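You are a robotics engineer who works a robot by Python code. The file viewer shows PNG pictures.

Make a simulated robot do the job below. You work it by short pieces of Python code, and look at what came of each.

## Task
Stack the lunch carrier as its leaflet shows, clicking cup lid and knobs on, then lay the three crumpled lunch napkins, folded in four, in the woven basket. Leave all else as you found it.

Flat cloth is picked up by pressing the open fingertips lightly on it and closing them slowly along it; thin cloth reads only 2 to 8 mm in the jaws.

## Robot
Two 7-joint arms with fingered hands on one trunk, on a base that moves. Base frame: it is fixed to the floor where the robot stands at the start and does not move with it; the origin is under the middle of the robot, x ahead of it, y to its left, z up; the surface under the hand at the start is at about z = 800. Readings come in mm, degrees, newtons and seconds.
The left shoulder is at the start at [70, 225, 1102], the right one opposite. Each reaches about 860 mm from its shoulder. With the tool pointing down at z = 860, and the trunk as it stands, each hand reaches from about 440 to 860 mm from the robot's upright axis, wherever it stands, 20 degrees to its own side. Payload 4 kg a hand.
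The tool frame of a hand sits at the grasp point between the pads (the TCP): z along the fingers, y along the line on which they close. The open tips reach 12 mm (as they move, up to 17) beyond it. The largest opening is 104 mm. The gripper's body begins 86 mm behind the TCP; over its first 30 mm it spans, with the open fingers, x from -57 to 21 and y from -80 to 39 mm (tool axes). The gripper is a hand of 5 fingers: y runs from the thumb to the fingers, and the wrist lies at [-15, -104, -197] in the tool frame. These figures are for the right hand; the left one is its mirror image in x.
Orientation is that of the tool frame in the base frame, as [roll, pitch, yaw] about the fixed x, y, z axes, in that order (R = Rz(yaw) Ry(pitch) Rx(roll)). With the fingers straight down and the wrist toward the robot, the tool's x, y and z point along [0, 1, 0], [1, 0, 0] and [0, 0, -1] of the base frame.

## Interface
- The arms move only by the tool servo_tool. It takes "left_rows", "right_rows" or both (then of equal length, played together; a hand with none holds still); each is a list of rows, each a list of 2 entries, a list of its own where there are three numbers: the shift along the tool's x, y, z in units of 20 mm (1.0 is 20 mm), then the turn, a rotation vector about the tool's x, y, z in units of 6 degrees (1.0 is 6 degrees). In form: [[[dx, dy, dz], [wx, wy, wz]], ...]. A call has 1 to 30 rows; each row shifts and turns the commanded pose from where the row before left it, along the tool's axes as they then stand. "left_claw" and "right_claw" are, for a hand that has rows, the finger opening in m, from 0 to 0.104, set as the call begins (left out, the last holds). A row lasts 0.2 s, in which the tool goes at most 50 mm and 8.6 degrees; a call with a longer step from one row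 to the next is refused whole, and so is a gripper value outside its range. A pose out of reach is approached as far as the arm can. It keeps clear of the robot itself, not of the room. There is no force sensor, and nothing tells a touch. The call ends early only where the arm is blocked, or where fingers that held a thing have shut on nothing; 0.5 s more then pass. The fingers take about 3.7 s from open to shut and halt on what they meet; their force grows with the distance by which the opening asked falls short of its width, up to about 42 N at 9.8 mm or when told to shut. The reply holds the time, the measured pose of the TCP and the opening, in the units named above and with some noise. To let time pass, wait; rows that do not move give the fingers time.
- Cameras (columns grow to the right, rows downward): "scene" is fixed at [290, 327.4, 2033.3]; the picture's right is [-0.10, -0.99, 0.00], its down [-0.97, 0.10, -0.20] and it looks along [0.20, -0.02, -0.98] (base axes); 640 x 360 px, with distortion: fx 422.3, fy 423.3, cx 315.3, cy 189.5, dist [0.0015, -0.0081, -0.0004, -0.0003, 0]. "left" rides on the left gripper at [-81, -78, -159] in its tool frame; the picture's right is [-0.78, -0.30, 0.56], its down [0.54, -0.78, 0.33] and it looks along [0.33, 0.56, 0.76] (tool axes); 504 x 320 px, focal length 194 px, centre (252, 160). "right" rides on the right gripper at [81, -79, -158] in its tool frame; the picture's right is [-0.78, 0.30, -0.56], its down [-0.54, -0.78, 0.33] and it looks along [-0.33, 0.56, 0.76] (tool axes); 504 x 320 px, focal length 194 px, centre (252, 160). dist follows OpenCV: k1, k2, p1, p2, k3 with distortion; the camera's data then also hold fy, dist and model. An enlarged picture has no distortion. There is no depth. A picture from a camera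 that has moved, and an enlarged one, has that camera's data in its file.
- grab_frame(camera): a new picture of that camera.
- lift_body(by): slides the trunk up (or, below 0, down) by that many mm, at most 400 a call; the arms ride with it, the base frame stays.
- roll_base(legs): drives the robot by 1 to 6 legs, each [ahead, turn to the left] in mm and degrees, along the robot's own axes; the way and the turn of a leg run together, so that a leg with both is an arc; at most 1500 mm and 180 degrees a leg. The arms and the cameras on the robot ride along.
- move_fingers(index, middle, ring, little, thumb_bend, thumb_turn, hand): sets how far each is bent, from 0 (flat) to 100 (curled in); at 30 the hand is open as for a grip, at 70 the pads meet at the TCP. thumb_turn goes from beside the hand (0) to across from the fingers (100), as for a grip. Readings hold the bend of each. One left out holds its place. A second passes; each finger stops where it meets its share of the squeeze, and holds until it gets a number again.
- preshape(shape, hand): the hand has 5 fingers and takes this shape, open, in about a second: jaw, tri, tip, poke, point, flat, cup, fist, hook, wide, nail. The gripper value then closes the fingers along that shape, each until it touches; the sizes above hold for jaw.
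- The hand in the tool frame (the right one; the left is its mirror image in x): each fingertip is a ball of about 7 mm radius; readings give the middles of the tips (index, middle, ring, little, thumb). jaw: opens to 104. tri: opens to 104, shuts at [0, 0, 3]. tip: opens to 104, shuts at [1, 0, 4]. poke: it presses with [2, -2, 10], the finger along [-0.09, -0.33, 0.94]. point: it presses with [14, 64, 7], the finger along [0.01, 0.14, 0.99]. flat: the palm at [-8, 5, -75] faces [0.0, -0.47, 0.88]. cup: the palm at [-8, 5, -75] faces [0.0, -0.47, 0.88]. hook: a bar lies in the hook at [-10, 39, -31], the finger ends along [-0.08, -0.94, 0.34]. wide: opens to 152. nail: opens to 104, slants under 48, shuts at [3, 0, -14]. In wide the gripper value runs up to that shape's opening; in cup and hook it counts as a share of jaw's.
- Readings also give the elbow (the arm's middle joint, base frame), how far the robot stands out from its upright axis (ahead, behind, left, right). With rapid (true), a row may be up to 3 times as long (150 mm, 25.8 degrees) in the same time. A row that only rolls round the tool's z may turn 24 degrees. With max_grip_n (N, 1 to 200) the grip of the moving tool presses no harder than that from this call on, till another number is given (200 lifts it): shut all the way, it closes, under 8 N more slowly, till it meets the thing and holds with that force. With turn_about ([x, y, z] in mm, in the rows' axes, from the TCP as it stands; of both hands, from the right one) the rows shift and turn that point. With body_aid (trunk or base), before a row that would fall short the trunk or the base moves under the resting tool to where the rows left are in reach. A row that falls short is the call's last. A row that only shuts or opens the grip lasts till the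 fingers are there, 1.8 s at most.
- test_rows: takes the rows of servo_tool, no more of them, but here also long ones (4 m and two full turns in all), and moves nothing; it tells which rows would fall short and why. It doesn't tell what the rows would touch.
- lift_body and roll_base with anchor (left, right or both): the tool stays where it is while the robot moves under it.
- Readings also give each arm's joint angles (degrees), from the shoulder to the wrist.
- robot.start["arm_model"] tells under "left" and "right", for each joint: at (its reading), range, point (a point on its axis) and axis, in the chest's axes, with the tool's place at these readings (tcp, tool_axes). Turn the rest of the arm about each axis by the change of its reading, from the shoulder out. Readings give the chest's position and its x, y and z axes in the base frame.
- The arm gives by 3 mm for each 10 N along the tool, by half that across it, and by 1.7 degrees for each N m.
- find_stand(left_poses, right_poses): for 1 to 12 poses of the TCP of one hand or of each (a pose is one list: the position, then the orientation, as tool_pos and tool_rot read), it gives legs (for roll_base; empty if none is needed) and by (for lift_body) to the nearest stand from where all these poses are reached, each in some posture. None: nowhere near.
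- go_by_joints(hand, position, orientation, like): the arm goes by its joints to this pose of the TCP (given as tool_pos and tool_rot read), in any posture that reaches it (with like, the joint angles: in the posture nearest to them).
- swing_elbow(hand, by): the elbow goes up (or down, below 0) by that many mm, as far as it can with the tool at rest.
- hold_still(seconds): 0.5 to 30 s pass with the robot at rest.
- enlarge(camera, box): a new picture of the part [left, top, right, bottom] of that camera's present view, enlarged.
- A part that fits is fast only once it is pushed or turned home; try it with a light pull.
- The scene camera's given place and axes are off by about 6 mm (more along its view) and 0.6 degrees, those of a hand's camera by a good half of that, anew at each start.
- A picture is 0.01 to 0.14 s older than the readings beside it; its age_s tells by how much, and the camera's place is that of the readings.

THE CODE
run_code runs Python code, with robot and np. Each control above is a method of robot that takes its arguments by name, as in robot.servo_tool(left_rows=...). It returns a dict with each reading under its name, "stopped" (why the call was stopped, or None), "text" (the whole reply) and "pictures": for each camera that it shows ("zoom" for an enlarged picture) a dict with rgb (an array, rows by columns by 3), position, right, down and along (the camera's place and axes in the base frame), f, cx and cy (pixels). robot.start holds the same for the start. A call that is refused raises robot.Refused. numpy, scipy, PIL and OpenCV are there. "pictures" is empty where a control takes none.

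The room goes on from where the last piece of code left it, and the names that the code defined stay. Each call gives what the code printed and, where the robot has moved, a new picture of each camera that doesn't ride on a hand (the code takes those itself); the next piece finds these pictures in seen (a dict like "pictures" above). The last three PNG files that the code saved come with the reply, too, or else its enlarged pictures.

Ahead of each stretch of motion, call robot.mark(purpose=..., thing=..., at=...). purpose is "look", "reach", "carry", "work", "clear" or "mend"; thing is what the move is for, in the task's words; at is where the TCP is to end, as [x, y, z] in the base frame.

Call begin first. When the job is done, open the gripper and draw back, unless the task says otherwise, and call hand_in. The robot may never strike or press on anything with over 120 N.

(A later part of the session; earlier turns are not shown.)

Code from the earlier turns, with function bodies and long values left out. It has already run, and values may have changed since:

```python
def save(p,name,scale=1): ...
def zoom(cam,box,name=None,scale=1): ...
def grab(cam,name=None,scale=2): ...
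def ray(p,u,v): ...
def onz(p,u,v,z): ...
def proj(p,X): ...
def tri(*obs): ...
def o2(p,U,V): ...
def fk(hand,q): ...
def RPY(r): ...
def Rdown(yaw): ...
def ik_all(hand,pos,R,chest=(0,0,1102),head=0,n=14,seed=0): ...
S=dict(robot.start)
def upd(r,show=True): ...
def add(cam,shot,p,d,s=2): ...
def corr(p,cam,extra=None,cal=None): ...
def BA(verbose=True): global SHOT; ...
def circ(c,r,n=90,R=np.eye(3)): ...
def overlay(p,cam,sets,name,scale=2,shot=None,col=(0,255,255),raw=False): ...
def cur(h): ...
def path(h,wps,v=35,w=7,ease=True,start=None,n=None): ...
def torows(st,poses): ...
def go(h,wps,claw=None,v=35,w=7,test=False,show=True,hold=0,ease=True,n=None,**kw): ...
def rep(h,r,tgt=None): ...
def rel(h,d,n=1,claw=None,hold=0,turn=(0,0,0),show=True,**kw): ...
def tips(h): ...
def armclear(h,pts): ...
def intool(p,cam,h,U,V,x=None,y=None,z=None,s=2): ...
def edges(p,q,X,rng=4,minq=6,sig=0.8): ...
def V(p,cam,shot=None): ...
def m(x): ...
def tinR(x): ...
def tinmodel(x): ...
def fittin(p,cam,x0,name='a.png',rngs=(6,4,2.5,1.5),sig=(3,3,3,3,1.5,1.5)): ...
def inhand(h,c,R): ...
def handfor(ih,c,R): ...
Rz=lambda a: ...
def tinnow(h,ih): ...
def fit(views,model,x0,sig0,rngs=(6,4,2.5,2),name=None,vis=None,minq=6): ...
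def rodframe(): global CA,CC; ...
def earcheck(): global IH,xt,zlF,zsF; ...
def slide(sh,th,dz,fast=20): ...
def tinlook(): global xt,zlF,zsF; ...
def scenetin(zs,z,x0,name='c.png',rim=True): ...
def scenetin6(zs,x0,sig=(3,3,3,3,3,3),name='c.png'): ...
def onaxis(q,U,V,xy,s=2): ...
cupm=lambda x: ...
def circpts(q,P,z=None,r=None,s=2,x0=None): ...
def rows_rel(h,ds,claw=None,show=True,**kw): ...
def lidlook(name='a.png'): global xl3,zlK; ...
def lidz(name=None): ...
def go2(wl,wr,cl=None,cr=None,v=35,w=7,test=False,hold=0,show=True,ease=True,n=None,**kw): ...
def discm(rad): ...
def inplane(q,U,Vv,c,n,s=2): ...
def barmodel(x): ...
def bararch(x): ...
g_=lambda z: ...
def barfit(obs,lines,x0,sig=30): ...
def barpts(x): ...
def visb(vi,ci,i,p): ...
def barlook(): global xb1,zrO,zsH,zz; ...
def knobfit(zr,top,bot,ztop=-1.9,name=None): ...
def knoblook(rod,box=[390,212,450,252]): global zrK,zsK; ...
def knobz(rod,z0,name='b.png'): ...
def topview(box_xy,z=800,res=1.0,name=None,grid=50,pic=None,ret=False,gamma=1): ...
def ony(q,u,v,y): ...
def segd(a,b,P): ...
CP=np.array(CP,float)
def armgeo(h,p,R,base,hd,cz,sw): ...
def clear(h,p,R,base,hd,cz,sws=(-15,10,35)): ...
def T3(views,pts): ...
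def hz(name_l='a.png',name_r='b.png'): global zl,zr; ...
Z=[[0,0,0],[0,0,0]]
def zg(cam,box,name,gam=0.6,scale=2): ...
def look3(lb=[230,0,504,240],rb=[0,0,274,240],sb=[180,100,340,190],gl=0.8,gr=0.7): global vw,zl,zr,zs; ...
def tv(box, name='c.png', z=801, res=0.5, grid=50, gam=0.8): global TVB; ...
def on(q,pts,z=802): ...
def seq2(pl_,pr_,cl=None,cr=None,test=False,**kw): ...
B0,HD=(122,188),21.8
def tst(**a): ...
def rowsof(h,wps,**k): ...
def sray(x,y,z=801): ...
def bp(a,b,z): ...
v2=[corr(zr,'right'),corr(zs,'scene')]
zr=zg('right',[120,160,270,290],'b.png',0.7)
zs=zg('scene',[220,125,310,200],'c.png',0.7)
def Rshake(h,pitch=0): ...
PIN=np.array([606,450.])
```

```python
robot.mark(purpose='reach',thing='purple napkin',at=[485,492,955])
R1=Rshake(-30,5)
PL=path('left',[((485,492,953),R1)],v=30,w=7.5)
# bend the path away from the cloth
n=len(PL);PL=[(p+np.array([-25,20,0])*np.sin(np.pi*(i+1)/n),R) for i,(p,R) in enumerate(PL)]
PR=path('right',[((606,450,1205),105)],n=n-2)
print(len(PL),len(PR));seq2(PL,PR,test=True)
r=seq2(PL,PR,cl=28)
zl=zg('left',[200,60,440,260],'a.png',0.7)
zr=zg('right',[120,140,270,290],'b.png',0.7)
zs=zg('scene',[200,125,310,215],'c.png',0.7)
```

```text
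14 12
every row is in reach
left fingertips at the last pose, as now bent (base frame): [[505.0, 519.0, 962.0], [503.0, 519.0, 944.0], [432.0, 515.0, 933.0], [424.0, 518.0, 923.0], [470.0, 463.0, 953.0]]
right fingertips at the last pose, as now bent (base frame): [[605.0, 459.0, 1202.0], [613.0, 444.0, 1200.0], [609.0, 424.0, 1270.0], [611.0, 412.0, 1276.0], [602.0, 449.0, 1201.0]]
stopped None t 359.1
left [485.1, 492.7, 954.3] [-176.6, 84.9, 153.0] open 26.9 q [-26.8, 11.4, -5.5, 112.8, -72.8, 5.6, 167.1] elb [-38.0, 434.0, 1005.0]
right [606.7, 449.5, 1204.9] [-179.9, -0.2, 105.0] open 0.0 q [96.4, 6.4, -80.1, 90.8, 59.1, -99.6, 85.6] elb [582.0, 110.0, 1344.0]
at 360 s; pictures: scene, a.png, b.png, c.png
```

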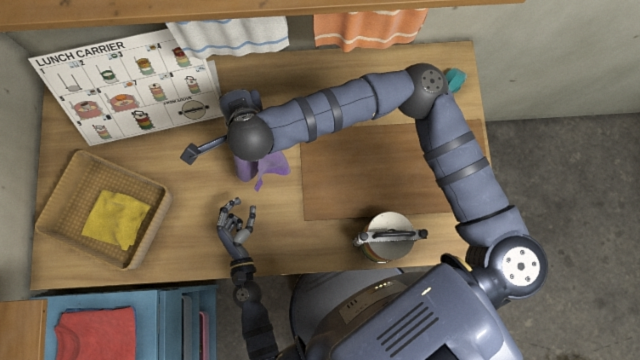

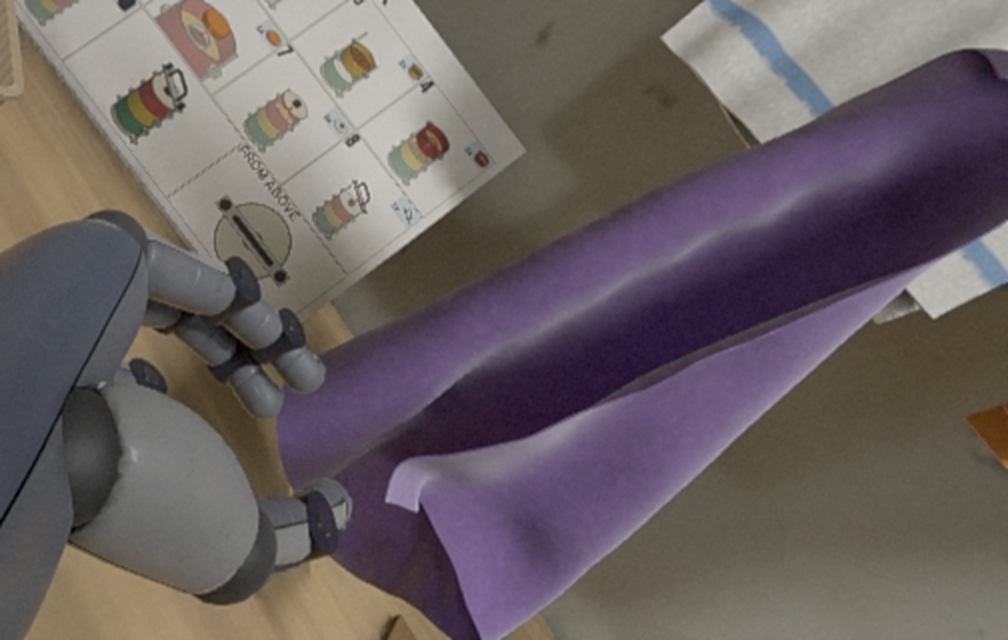

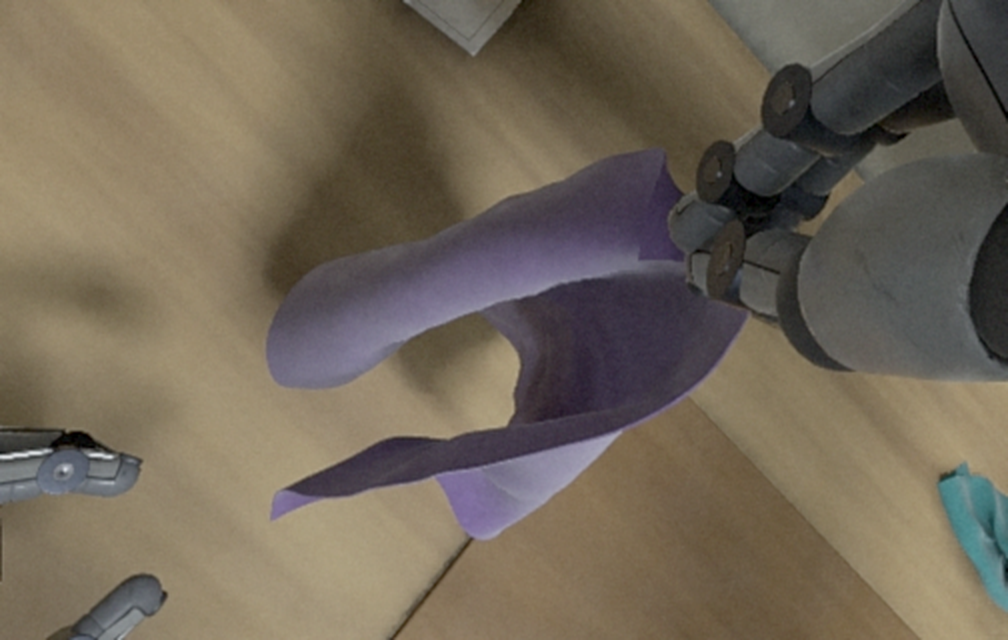

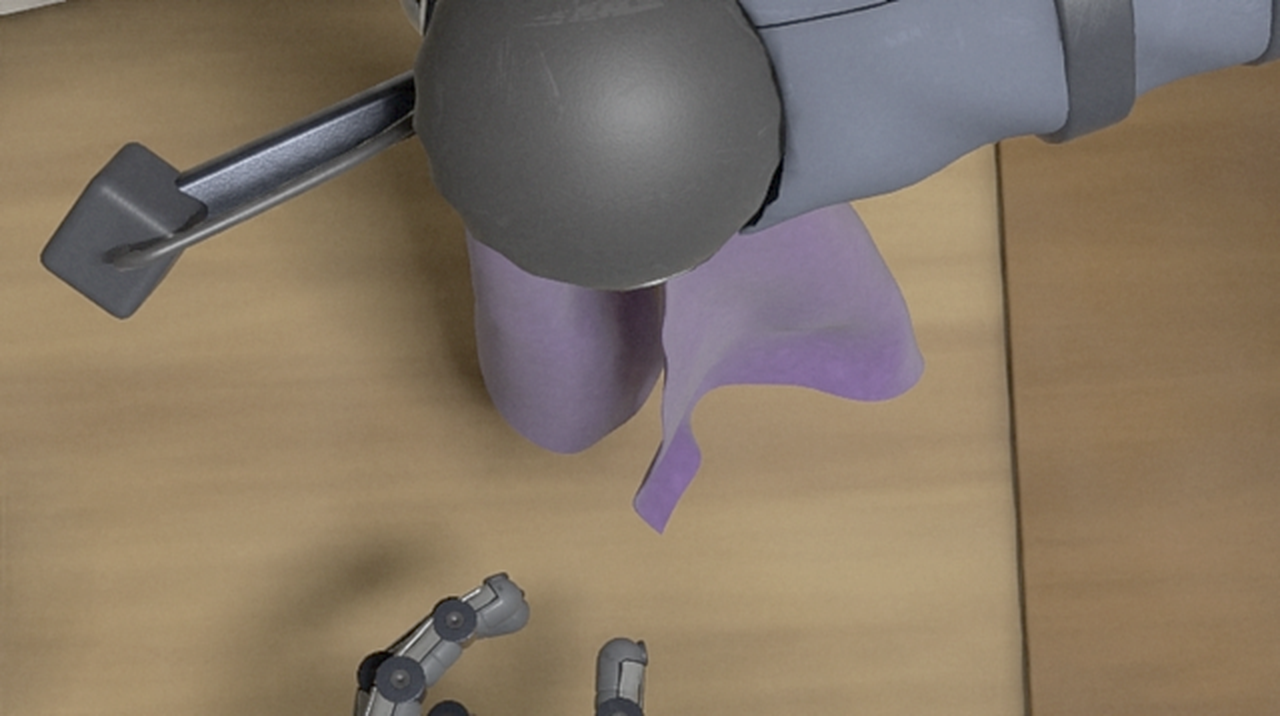

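```python
vw=[corr(zl,'left'),corr(zr,'right'),corr(zs,'scene')]
pL=np.array([485,492,953.])
for n,p in dict(corner=[(385,502),(271,520),(661,534)],bend=[(400,463),(277,490),(633,505)],e2=[(418,513),None,(700,462)],e3=[(419,495),None,(690,425)]).items():
    X,e_=T3(vw,p);print(n,X,e_,np.round(R1.T@(X-pL),1))
zl=zg('left',[260,170,344,224],'a.png',0.7)
zs=zg('scene',[235,165,280,205],'c.png',0.7)
```

```text
corner [517.5 453.9 951.2] [0.13, 0.68, 0.73] [ -2.3 -16.7  47.2]
bend [526.  461.2 960.8] [0.06, 0.54, 0.56] [-12.2  -6.2  50. ]
e2 [539.7 439.3 949.6] [0.39, 0.39] [ -3.  -18.3  73.7]
e3 [552.8 441.6 948.6] [0.35, 0.35] [-2.9 -9.7 84. ]
at 360 s; pictures: a.png, c.png
```

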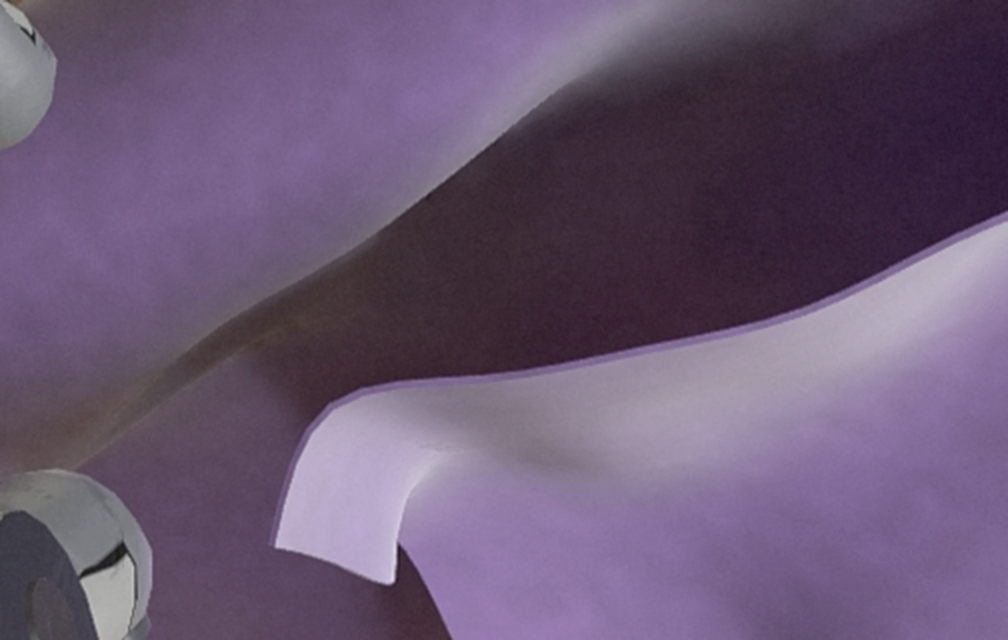

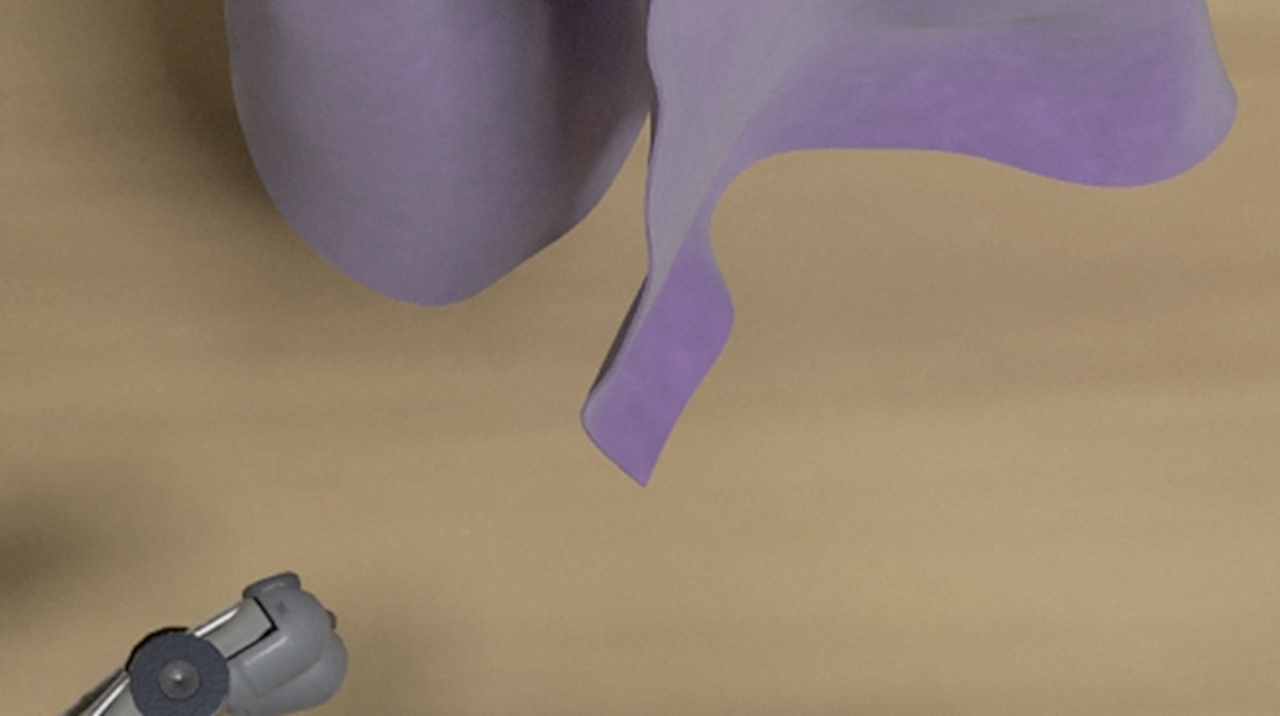

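```python
pT=pL+R1@np.array([-12,-11,60]);pM=pL+R1@np.array([-11,-11,25]);print(pT)
print(tst(left_rows=rowsof('left',[(pM,R1),(pT,R1)],v=14)))
robot.mark(purpose='reach',thing='purple napkin',at=[float(v) for v in pT])
r=go('left',[(pM,R1),(pT,R1)],v=14)
zl=zg('left',[215,150,341,230],'c.png',0.7)
robot.mark(purpose='work',thing='purple napkin',at=[float(v) for v in pT])
r=robot.servo_tool(left_rows=[Z]*4,left_claw=0.0,max_grip_n=14);upd(r)
print(S['left_fingertips'])
zl=zg('left',[215,150,341,230],'a.png',0.7)
zs=zg('scene',[225,160,290,205],'b.png',0.7)
```

```text
[532.2 452.1 959.7]
every row is in reach
left t 362.6 stopped None pos [531.1, 451.7, 959.3] rot [176.4, 85.2, 146.5] open 26.9 err [-1.1 -0.4 -0.4] 
  q [-19.6, 11.1, -16.4, 110.1, -64.2, -4.9, 155.9] elb [-1.0, 444.0, 990.0] chest [122.7, 188.4, 1302.8]
  >> ["left joints allow a turn about the tool's z of: [0.0, -200.0]"]
stopped None t 365.5
left [531.3, 451.9, 958.9] [176.4, 85.2, 146.5] open 0.0 q [-19.6, 11.1, -16.3, 110.0, -64.2, -4.8, 155.9] elb [-1.0, 443.0, 990.0]
right [606.6, 448.7, 1204.9] [-179.9, -0.2, 105.0] open 0.0 q [96.5, 6.4, -80.1, 90.9, 59.2, -99.6, 85.6] elb [582.0, 110.0, 1344.0]
[[-8.8, 1.2, 4.4], [8.8, 0.9, 4.0], [25.8, -6.5, -64.8], [36.9, -5.5, -69.5], [0.1, -6.0, 3.0]]
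at 366 s; pictures: scene, c.png, a.png, b.png
```

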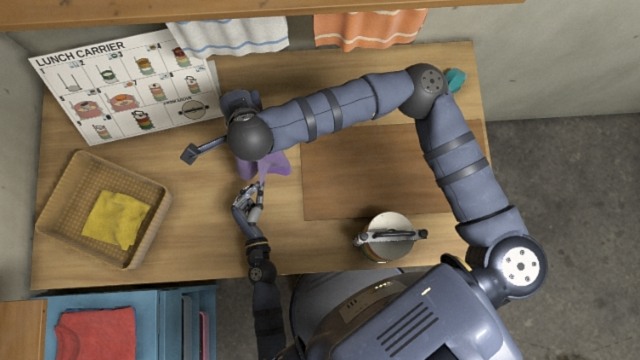

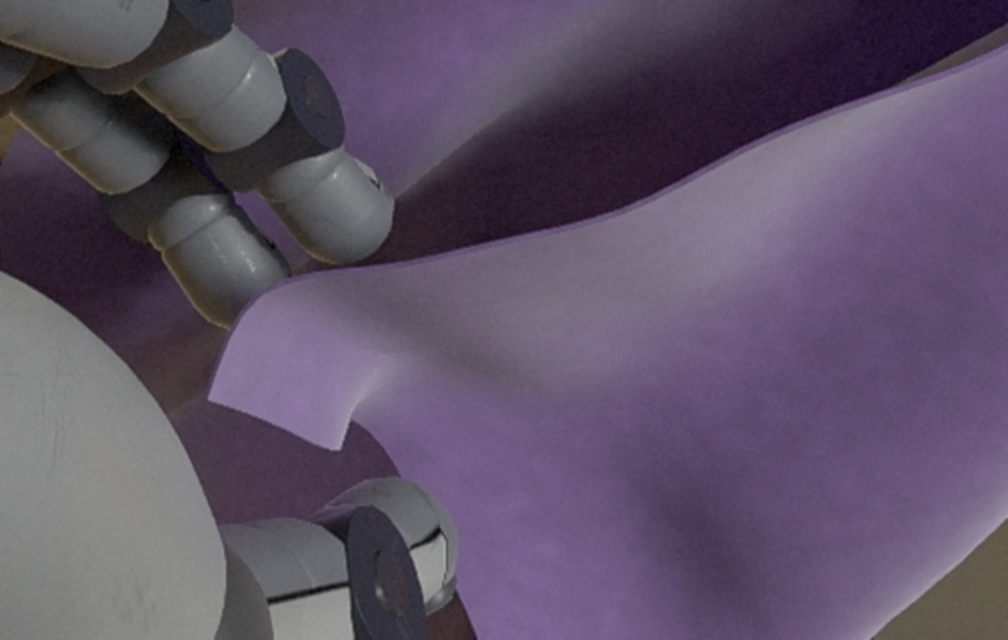

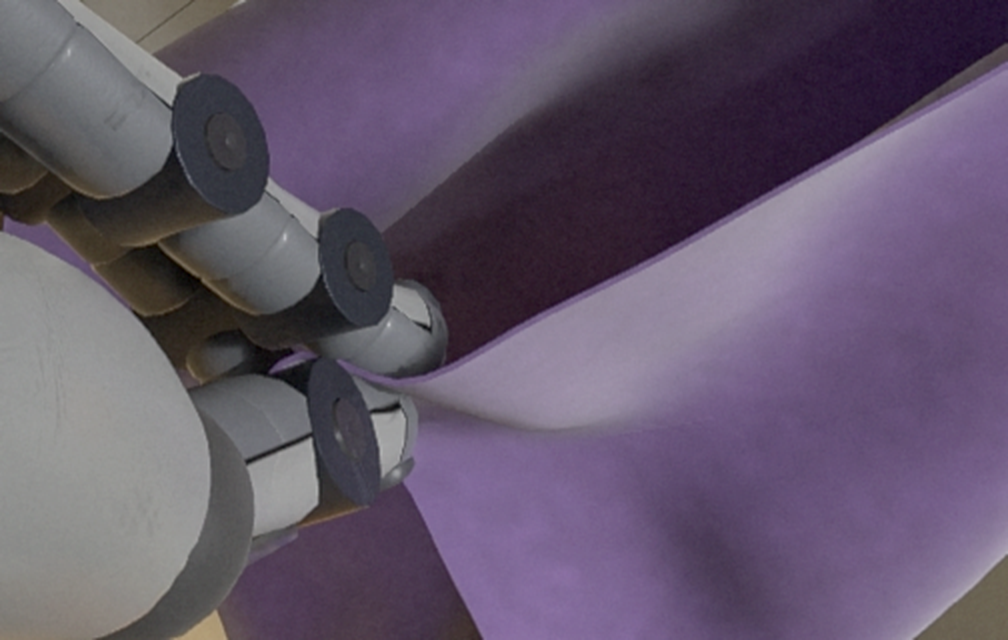

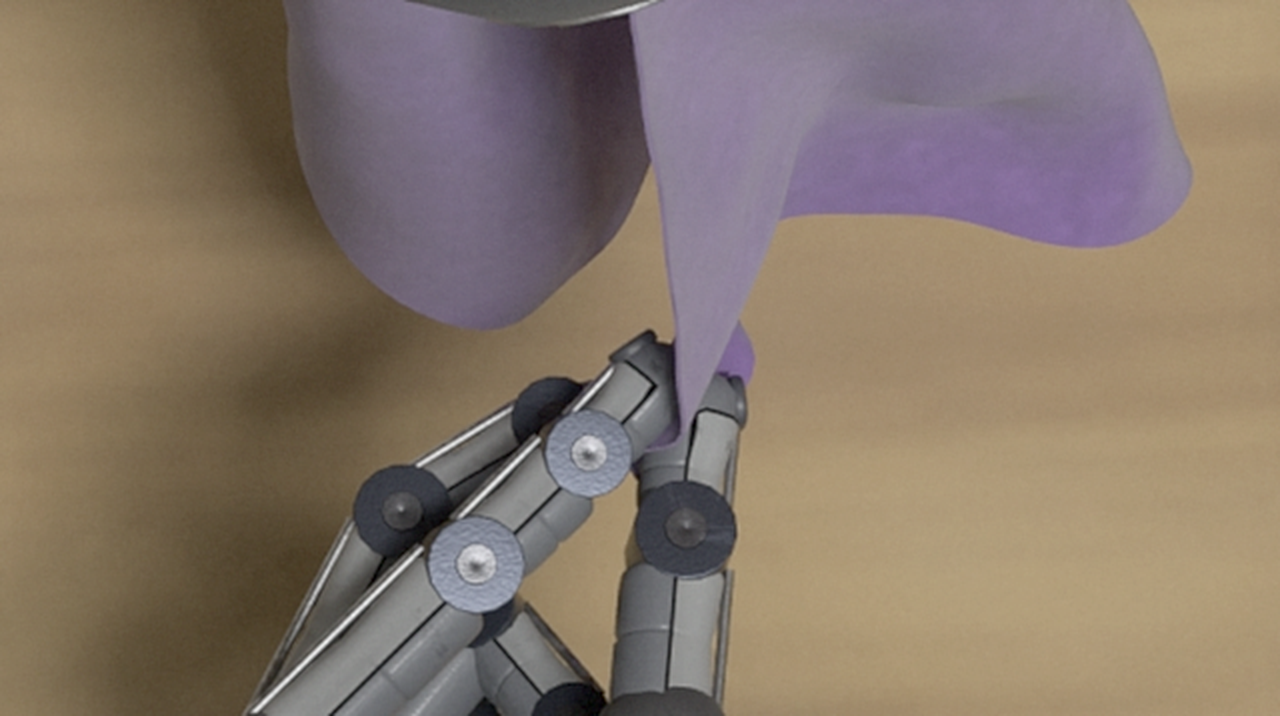

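```python
sl,sr=cur('left'),cur('right')
from scipy.spatial.transform import Rotation as Rot, Slerp
def swing(sl,sr,el,er,n,d1):
    m0=(sl[0]+sr[0])/2;m1=(np.array(el[0])+np.array(er[0]))/2
    v0=sl[0]-sr[0];v1=np.array(el[0],float)-er[0];d0=np.linalg.norm(v0)
    SL=Slerp([0,1],Rot.from_matrix([sl[1],el[1]]));SR=Slerp([0,1],Rot.from_matrix([sr[1],er[1]]))
    A,B=[],[]
    for i in range(1,n+1):
        u=i/n;t=0.35*(3*u*u-2*u**3)+0.65*u
        v=v0/d0*(1-t)+v1/np.linalg.norm(v1)*t;v/=np.linalg.norm(v);d=d0*(1-t)+d1*t-18*np.sin(np.pi*t)
        m=m0*(1-t)+m1*t
        A.append((m+v*d/2,SL(t).as_matrix()));B.append((m-v*d/2,SR(t).as_matrix()))
    return A,B
PL,PR=swing(sl,sr,((610,618,1100),Rdown(98)),((610,370,1100),Rdown(150)),16,248)
seq2(PL,PR,test=True)
```

```text
every row is in reach
left fingertips at the last pose, as now bent (base frame): [[612.0, 610.0, 1096.0], [610.0, 628.0, 1095.0], [602.0, 643.0, 1164.0], [600.0, 655.0, 1170.0], [604.0, 618.0, 1096.0]]
right fingertips at the last pose, as now bent (base frame): [[603.0, 377.0, 1097.0], [618.0, 372.0, 1095.0], [629.0, 355.0, 1165.0], [639.0, 348.0, 1171.0], [607.0, 368.0, 1096.0]]
at 366 s; pictures: scene
```

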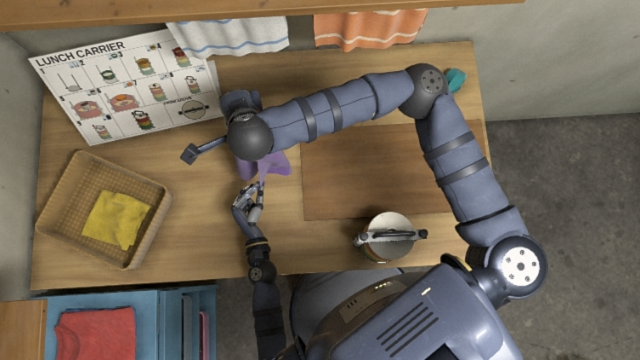

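```python
robot.mark(purpose='carry',thing='purple napkin',at=[610,618,1100])
r=seq2(PL+[PL[-1]]*2,PR+[PR[-1]]*2)
look3([230,0,504,300],[0,0,274,300],[170,100,348,200],0.7,0.7)
```

```text
stopped None t 370.7
left [610.2, 618.5, 1099.2] [-179.8, 0.4, 98.0] open 0.0 q [86.6, 52.0, -86.5, 99.0, 66.3, -60.8, 38.9] elb [216.0, 734.0, 1291.0]
right [609.6, 371.2, 1099.8] [-180.0, -0.1, 150.1] open 0.0 q [81.8, 31.9, -81.4, 109.6, 61.1, -67.6, 42.0] elb [597.0, -35.0, 1265.0]
at 371 s; pictures: scene, a.png, b.png, c.png
```

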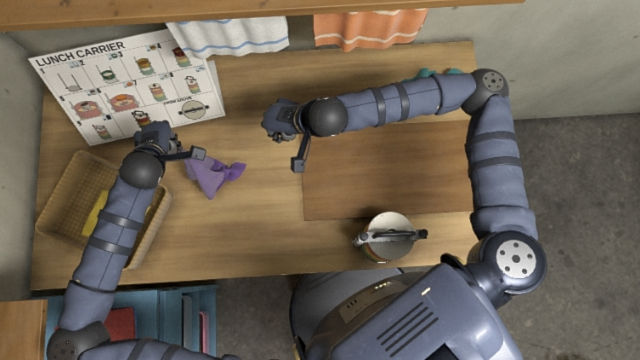

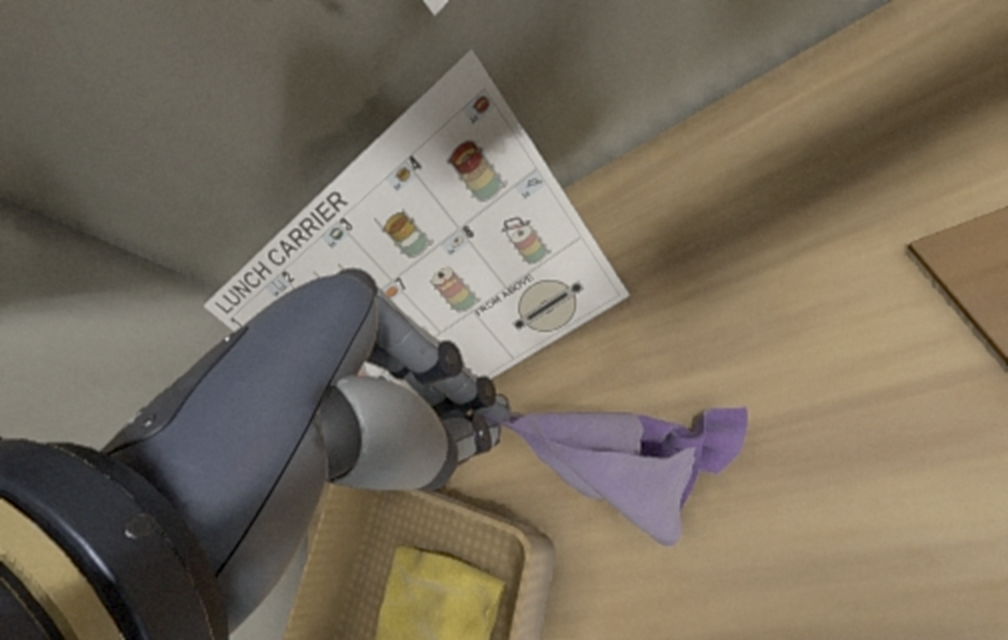

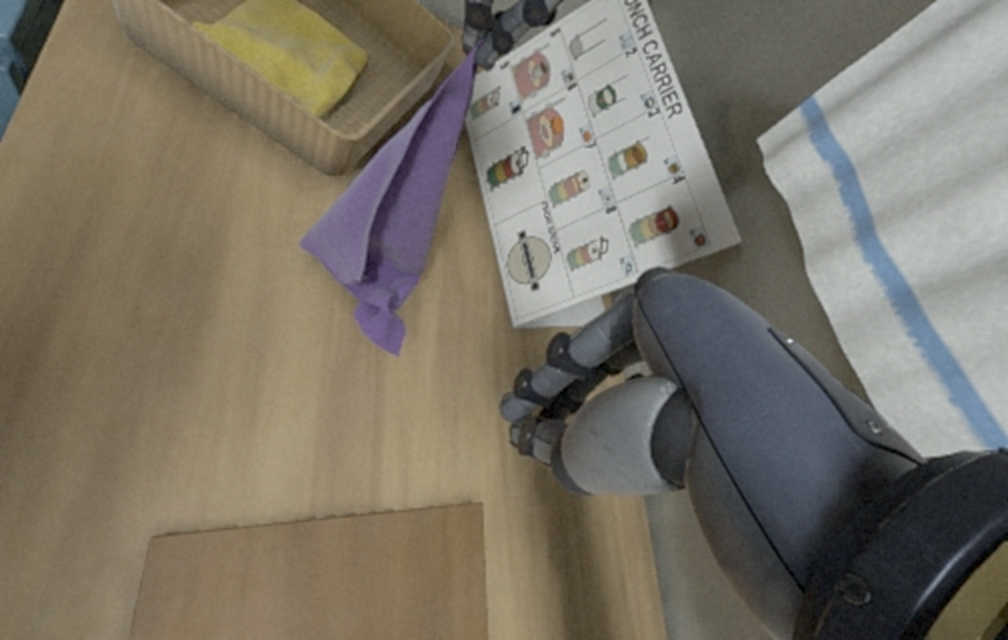

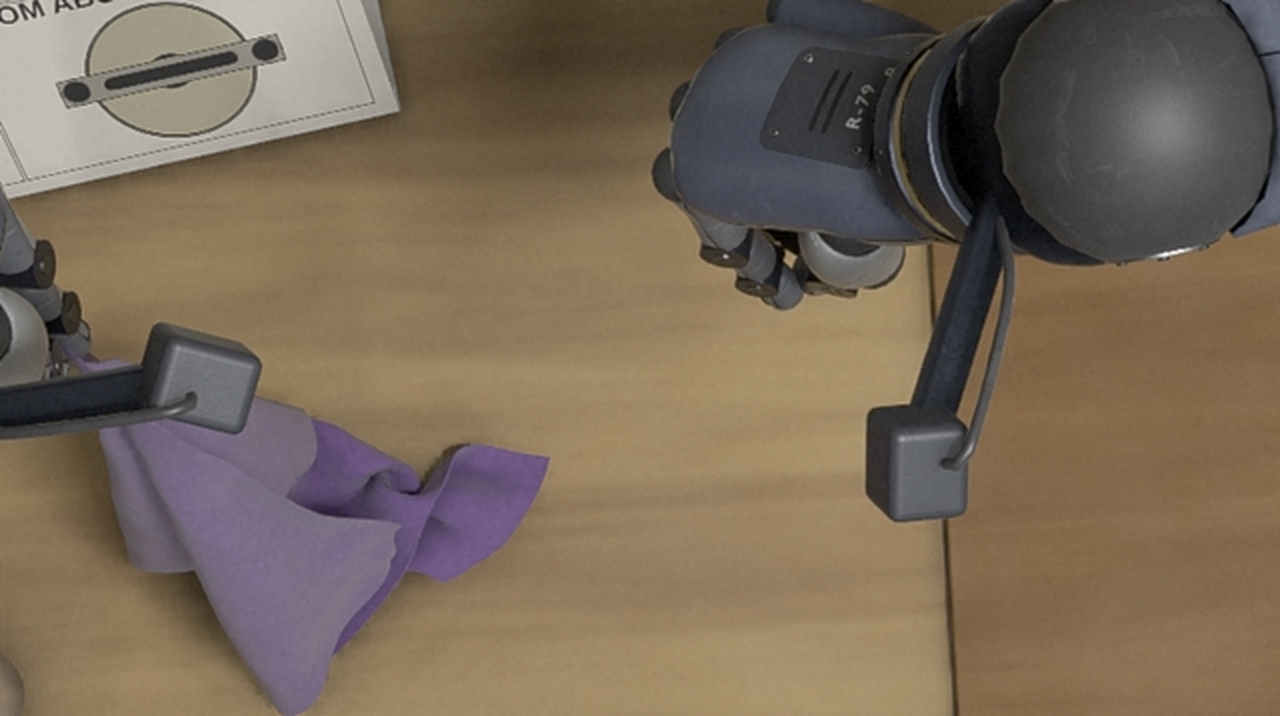

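```python
print(S['right_fingertips'],S['left_fingertips'])
look3([330,150,440,250],[50,70,160,170],[180,150,260,202],0.7,0.7)
```

```text
[[9.2, 2.6, 4.0], [-10.1, 3.3, 3.5], [-25.0, -6.6, -60.1], [-36.5, -6.7, -65.2], [0.3, -3.8, 2.6]] [[-10.2, 0.6, 3.2], [8.8, -1.1, 3.3], [24.8, -3.6, -66.1], [36.4, -5.3, -70.7], [-1.2, -5.2, 3.1]]
at 374 s; pictures: a.png, b.png, c.png
```

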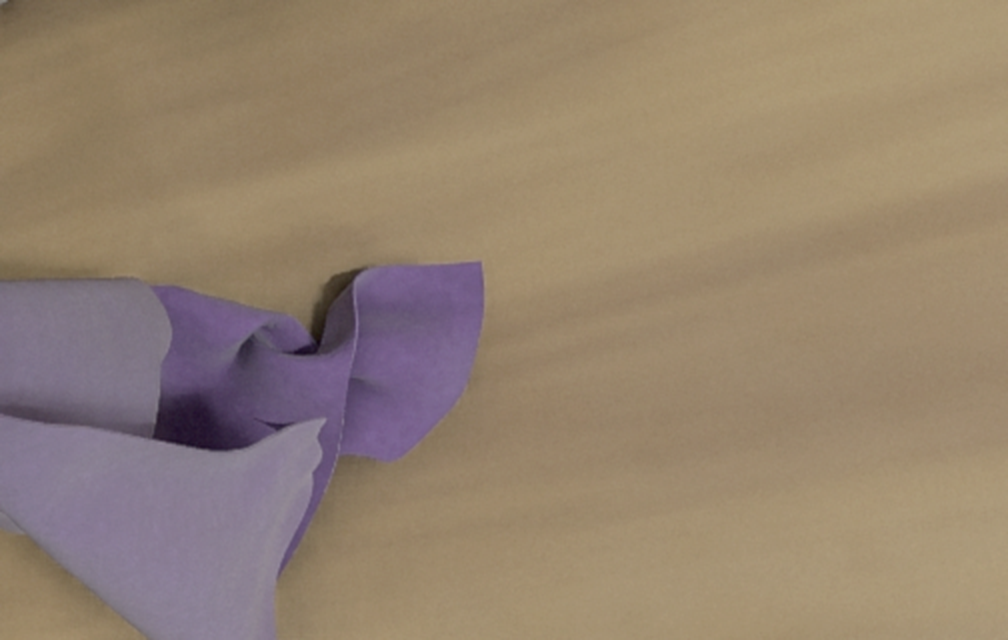

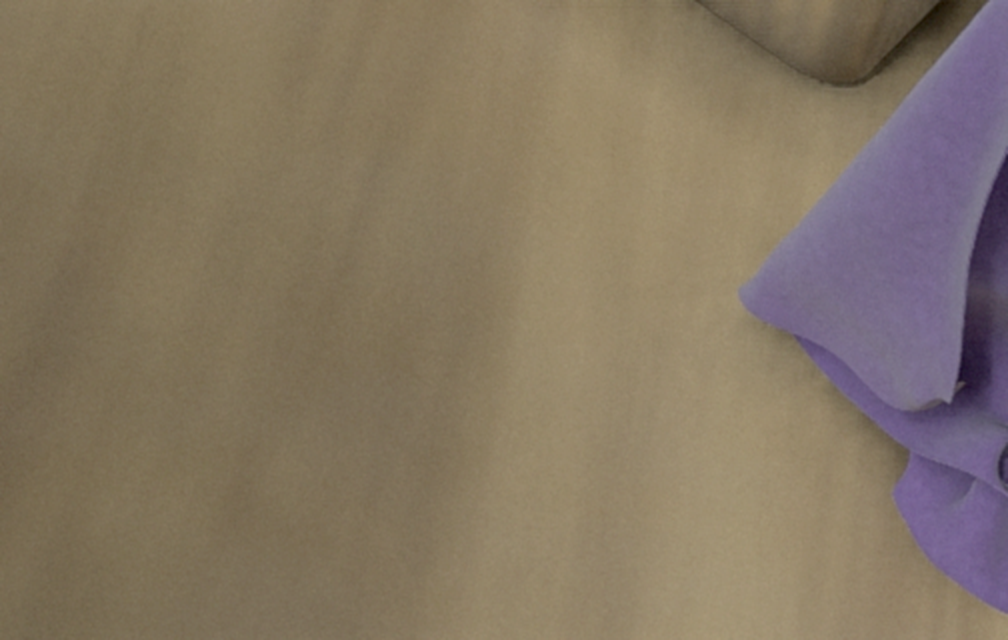

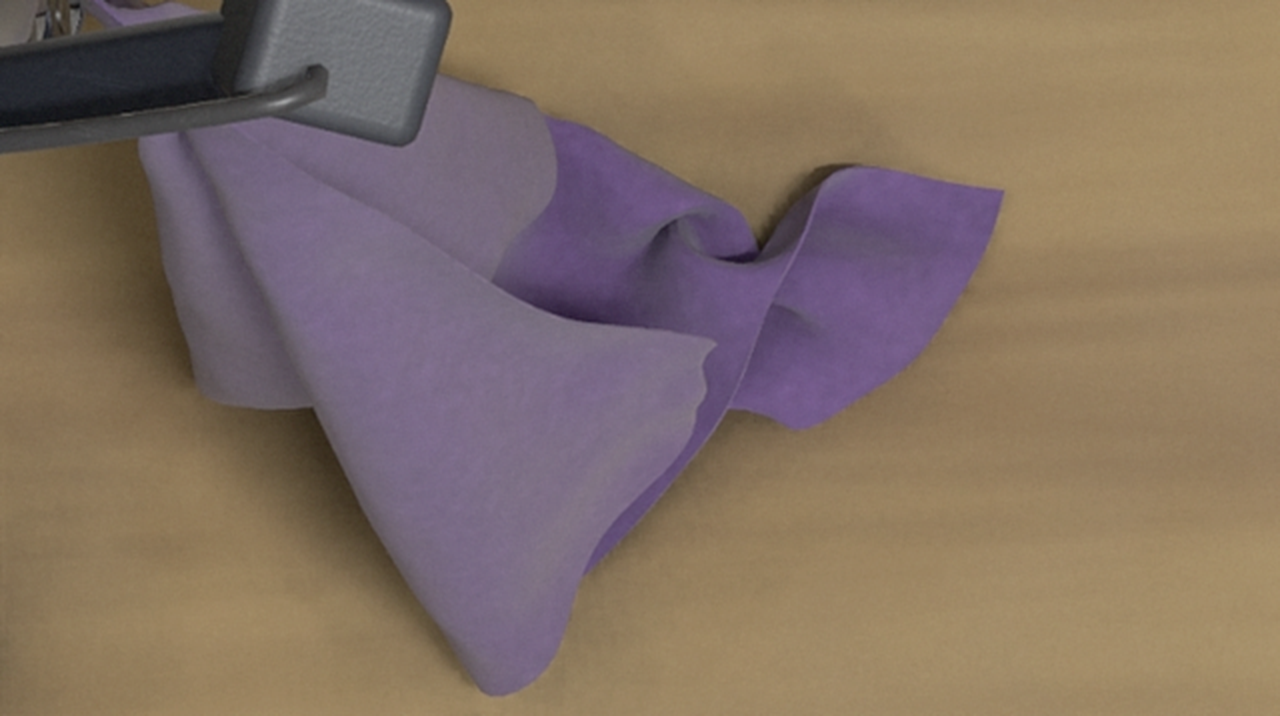

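```python
for n,p in dict(corner=[(326,420),(950,402),(716,345)],flute=[None,(742,295),(497,694)]).items(): print(n,T3(vw,p))
def RshakeR(h,pitch=0):
    c,s=np.cos(np.radians(h)),np.sin(np.radians(h));cp,sp=np.cos(np.radians(pitch)),np.sin(np.radians(pitch))
    z=np.array([c*cp,s*cp,-sp]);y=np.array([s,-c,0]);x=np.cross(y,z)
    return np.stack([x,y,z],1)
for h in (70,85,100,115):
  for pit in (0,10,20):
    R=RshakeR(h,pit);p=np.array([610,555,965.]);pre=p-R[:,2]*55
    rows=rowsof('right',[(pre,R),(p,R)],v=40,w=8)
    sol=[s for s in ik_all('right',p,R,chest=(122.5,188.3,1303),head=21.8,n=4) if s[0]<2]
    print(h,pit,'wrist',np.round(p+R@np.array([-15,-104,-197])),len(rows),tst(right_rows=rows)[:110],[(round(s[1]),np.round(s[3]).astype(int).tolist()) for s in sol[:1]])
```

```text
corner (array([597.1, 553.5, 864.3]), [2.38, 1.4, 3.47])
flute (array([538.1, 611.9, 814.5]), [0.94, 0.94])
70 0 wrist [445. 405. 950.] 18 right hand would fall short: row 16, 17, 18 (row 16: joint 7 at its end (1 is at the shoulder); short by 20.0  []
70 10 wrist [445. 406. 984.] 17 every row is in reach [(10, [339, 114, 998])]
70 20 wrist [ 447.  412. 1018.] 16 every row is in reach [(15, [371, 111, 1006])]
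85 0 wrist [489. 368. 950.] 17 right hand would fall short: row 15 (row 15: the arm would meet the robot's body; short by 10.0 mm and 3.0 deg [(16, [347, 95, 994])]
85 10 wrist [489. 368. 984.] 16 every row is in reach [(14, [336, 98, 992])]
85 20 wrist [ 490.  375. 1018.] 15 every row is in reach [(21, [385, 82, 1002])]
100 0 wrist [542. 343. 950.] 16 every row is in reach [(28, [435, 60, 1021])]
100 10 wrist [542. 343. 984.] 15 every row is in reach [(24, [404, 65, 1006])]
100 20 wrist [ 541.  350. 1018.] 14 every row is in reach [(28, [432, 58, 1019])]
115 0 wrist [599. 333. 950.] 15 every row is in reach [(32, [509, 65, 1081])]
115 10 wrist [599. 333. 984.] 14 every row is in reach [(35, [518, 51, 1088])]
115 20 wrist [ 596.  339. 1018.] 13 every row is in reach [(35, [508, 46, 1076])]
at 374 s; pictures: scene
```

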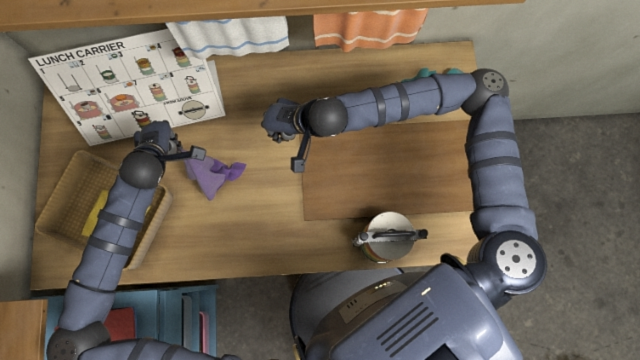

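```python
def dens(P,step=2.0):
    P=np.array(P,float);out=[]
    for a,b in zip(P[:-1],P[1:]):
        n=max(1,int(np.linalg.norm(b-a)/step));out+=[a+(b-a)*t for t in np.arange(n)/n]
    return np.array(out+[P[-1]])
def curve3(q0,P0,others,zr_=(800,1000)):
    res=[]
    for u,v in P0:
        zz=np.arange(zr_[0],zr_[1],0.5);X=np.array([onz(q0,u/2,v/2,z) for z in zz]);err=np.zeros(len(zz))
        for q,P in others:
            Dn=dens(P);uv=np.array([np.ravel(proj(q,x))[:2] for x in X])*2
            err+=np.min(np.linalg.norm(uv[:,None]-Dn[None],axis=2),axis=1)**2
        i=np.argmin(err);res.append((np.round(X[i],1).tolist(),round(float(np.sqrt(err[i])),1)))
    return res
top_s=[(716,345),(690,335),(620,325),(560,318),(500,285)]
top_r=[(965,382),(950,402),(958,370),(965,290),(975,220),(1008,150)];top_l=[(326,420),(290,425),(250,447),(220,451),(150,437),(0,412)]
low_s=[(703,365),(706,390),(690,440),(640,490),(595,550)]
low_r=[(950,402),(925,408),(900,410),(860,380),(800,335),(760,318),(742,295)];low_l=[(326,420),(318,437),(321,460),(312,480),(305,520),(280,570),(275,640)]
for x in curve3(vw[2],top_s,[(vw[0],top_l),(vw[1],top_r)]):print('top',x)
for x in curve3(vw[2],low_s,[(vw[0],low_l),(vw[1],low_r)]):print('low',x)
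zr=zg('right',[135,100,219,154],'b.png',0.7)
```

```text
top ([597.0, 552.5, 855.5], 27.0)
top ([598.8, 557.0, 859.0], 5.6)
top ([597.7, 567.5, 877.0], 0.3)
top ([592.3, 573.1, 907.0], 0.9)
top ([586.4, 573.2, 957.0], 5.1)
low ([595.0, 556.9, 848.0], 16.9)
low ([591.5, 558.1, 840.5], 20.6)
low ([586.4, 566.2, 819.5], 24.4)
low ([575.7, 576.7, 823.5], 10.2)
low ([564.1, 587.2, 822.5], 8.2)
at 374 s; pictures: b.png
```

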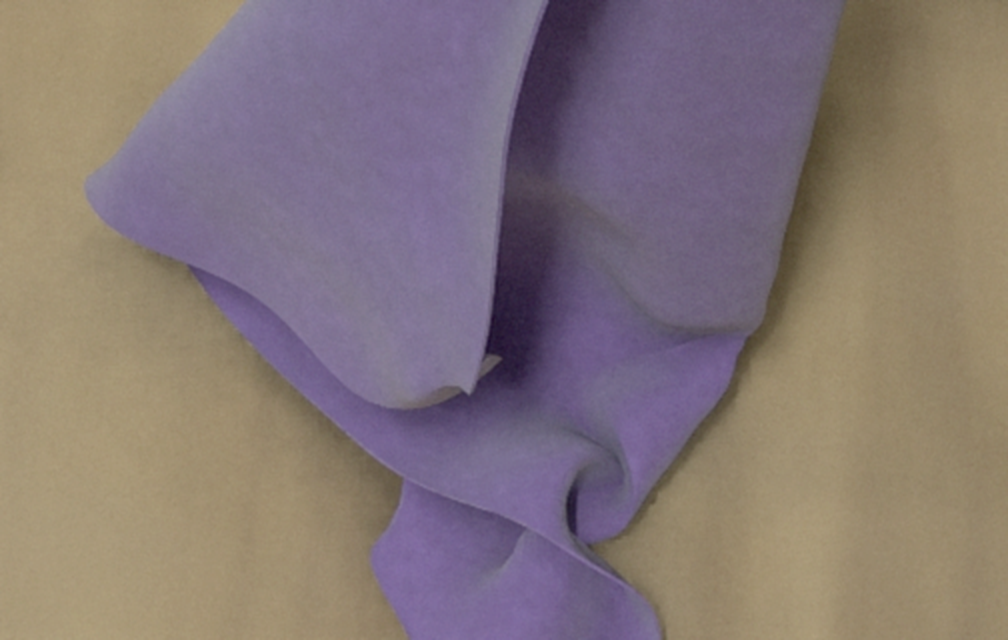

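```python
def armgap(e,w,sh=np.array([271.,5,1303])): return round(min(segd(sh,e,CP).min()-55,segd(e,w,CP).min()-45))
for h in (105,115):
  for pit in (45,55,65):
    R=RshakeR(h,pit);p=np.array([592,568,858.]);pre=p-R[:,2]*45
    rows=rowsof('right',[(pre,R),(p,R)],v=40,w=8)
    sol=[s for s in ik_all('right',p,R,chest=(122.5,188.3,1303),head=21.8,n=5) if s[0]<2]
    w=p+R@np.array([-15,-104,-197])
    print(h,pit,np.round(w),len(rows),tst(right_rows=rows)[:60],[(round(s[1]),np.round(s[3]).astype(int).tolist(),armgap(s[3],w)) for s in sol[:3]],[round(clear('right',p,R,B0,HD,1303,sws=(s_,))) for s_ in (10,35,55,75)])
```

```text
105 45 [530. 396. 987.] 11 every row is in reach [(24, [472, 99, 1058], 38), (24, [472, 99, 1058], 38), (24, [471, 99, 1058], 38)] [98, 49, 6, -36]
105 55 [ 524.  420. 1011.] 10 every row is in reach [(22, [488, 119, 1081], 61), (22, [488, 119, 1081], 61), (22, [488, 119, 1081], 61)] [105, 56, 13, -30]
105 65 [ 517.  448. 1030.] 10 every row is in reach [(18, [493, 146, 1103], 77), (18, [493, 146, 1103], 77), (18, [493, 146, 1103], 77)] [110, 62, 19, -23]
115 45 [561. 388. 987.] 10 every row is in reach [(26, [494, 98, 1078], 63), (26, [494, 98, 1078], 63), (26, [494, 98, 1078], 63)] [101, 55, 15, -24]
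115 55 [ 551.  411. 1011.] 10 every row is in reach [(24, [501, 114, 1093], 75), (24, [501, 114, 1093], 75), (24, [501, 114, 1093], 75)] [108, 61, 20, -21]
115 65 [ 539.  436. 1030.] 10 every row is in reach [(20, [503, 137, 1108], 84), (20, [503, 137, 1108], 84), (20, [503, 137, 1108], 84)] [112, 66, 25, -16]
at 374 s; pictures: scene
```

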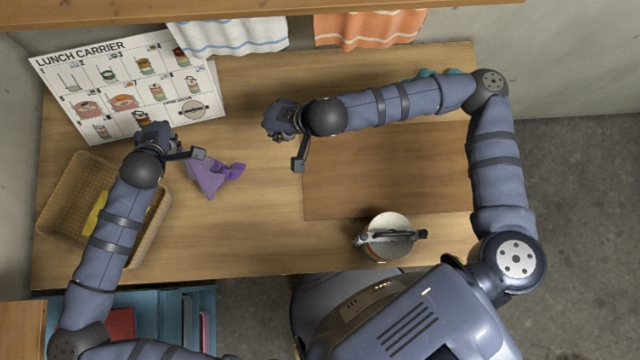

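```python
R2=RshakeR(115,53);pT=np.array([593,567,858.]);pre=pT-R2[:,2]*55
robot.mark(purpose='mend',thing='purple napkin',at=[float(v) for v in pre])
r=go('right',[(pre,R2)],v=32,w=7,claw=32)
w=np.array(S['right_tool_pos'])+R2@np.array([-15,-104,-197]);print('gap',armgap(np.array(S['right_elbow']),w))
zr=zg('right',[150,120,340,240],'b.png',0.6)
zl=zg('left',[300,150,410,250],'a.png',0.7)
zs=zg('scene',[180,150,260,202],'c.png',0.7)
```

```text
right t 376.6 stopped None pos [607.1, 536.1, 901.2] rot [179.9, -37.0, 115.2] open 33.1 err [ 0.1 -0.9 -0.7] 
  q [49.2, 8.7, -75.7, 73.6, 24.8, -38.4, 84.1] elb [517.0, 70.0, 1092.0] chest [122.9, 188.5, 1303.4]
  >> ["right joints allow a turn about the tool's z of: [80.0, -90.0]"]
gap 86
at 377 s; pictures: scene, b.png, a.png, c.png
```

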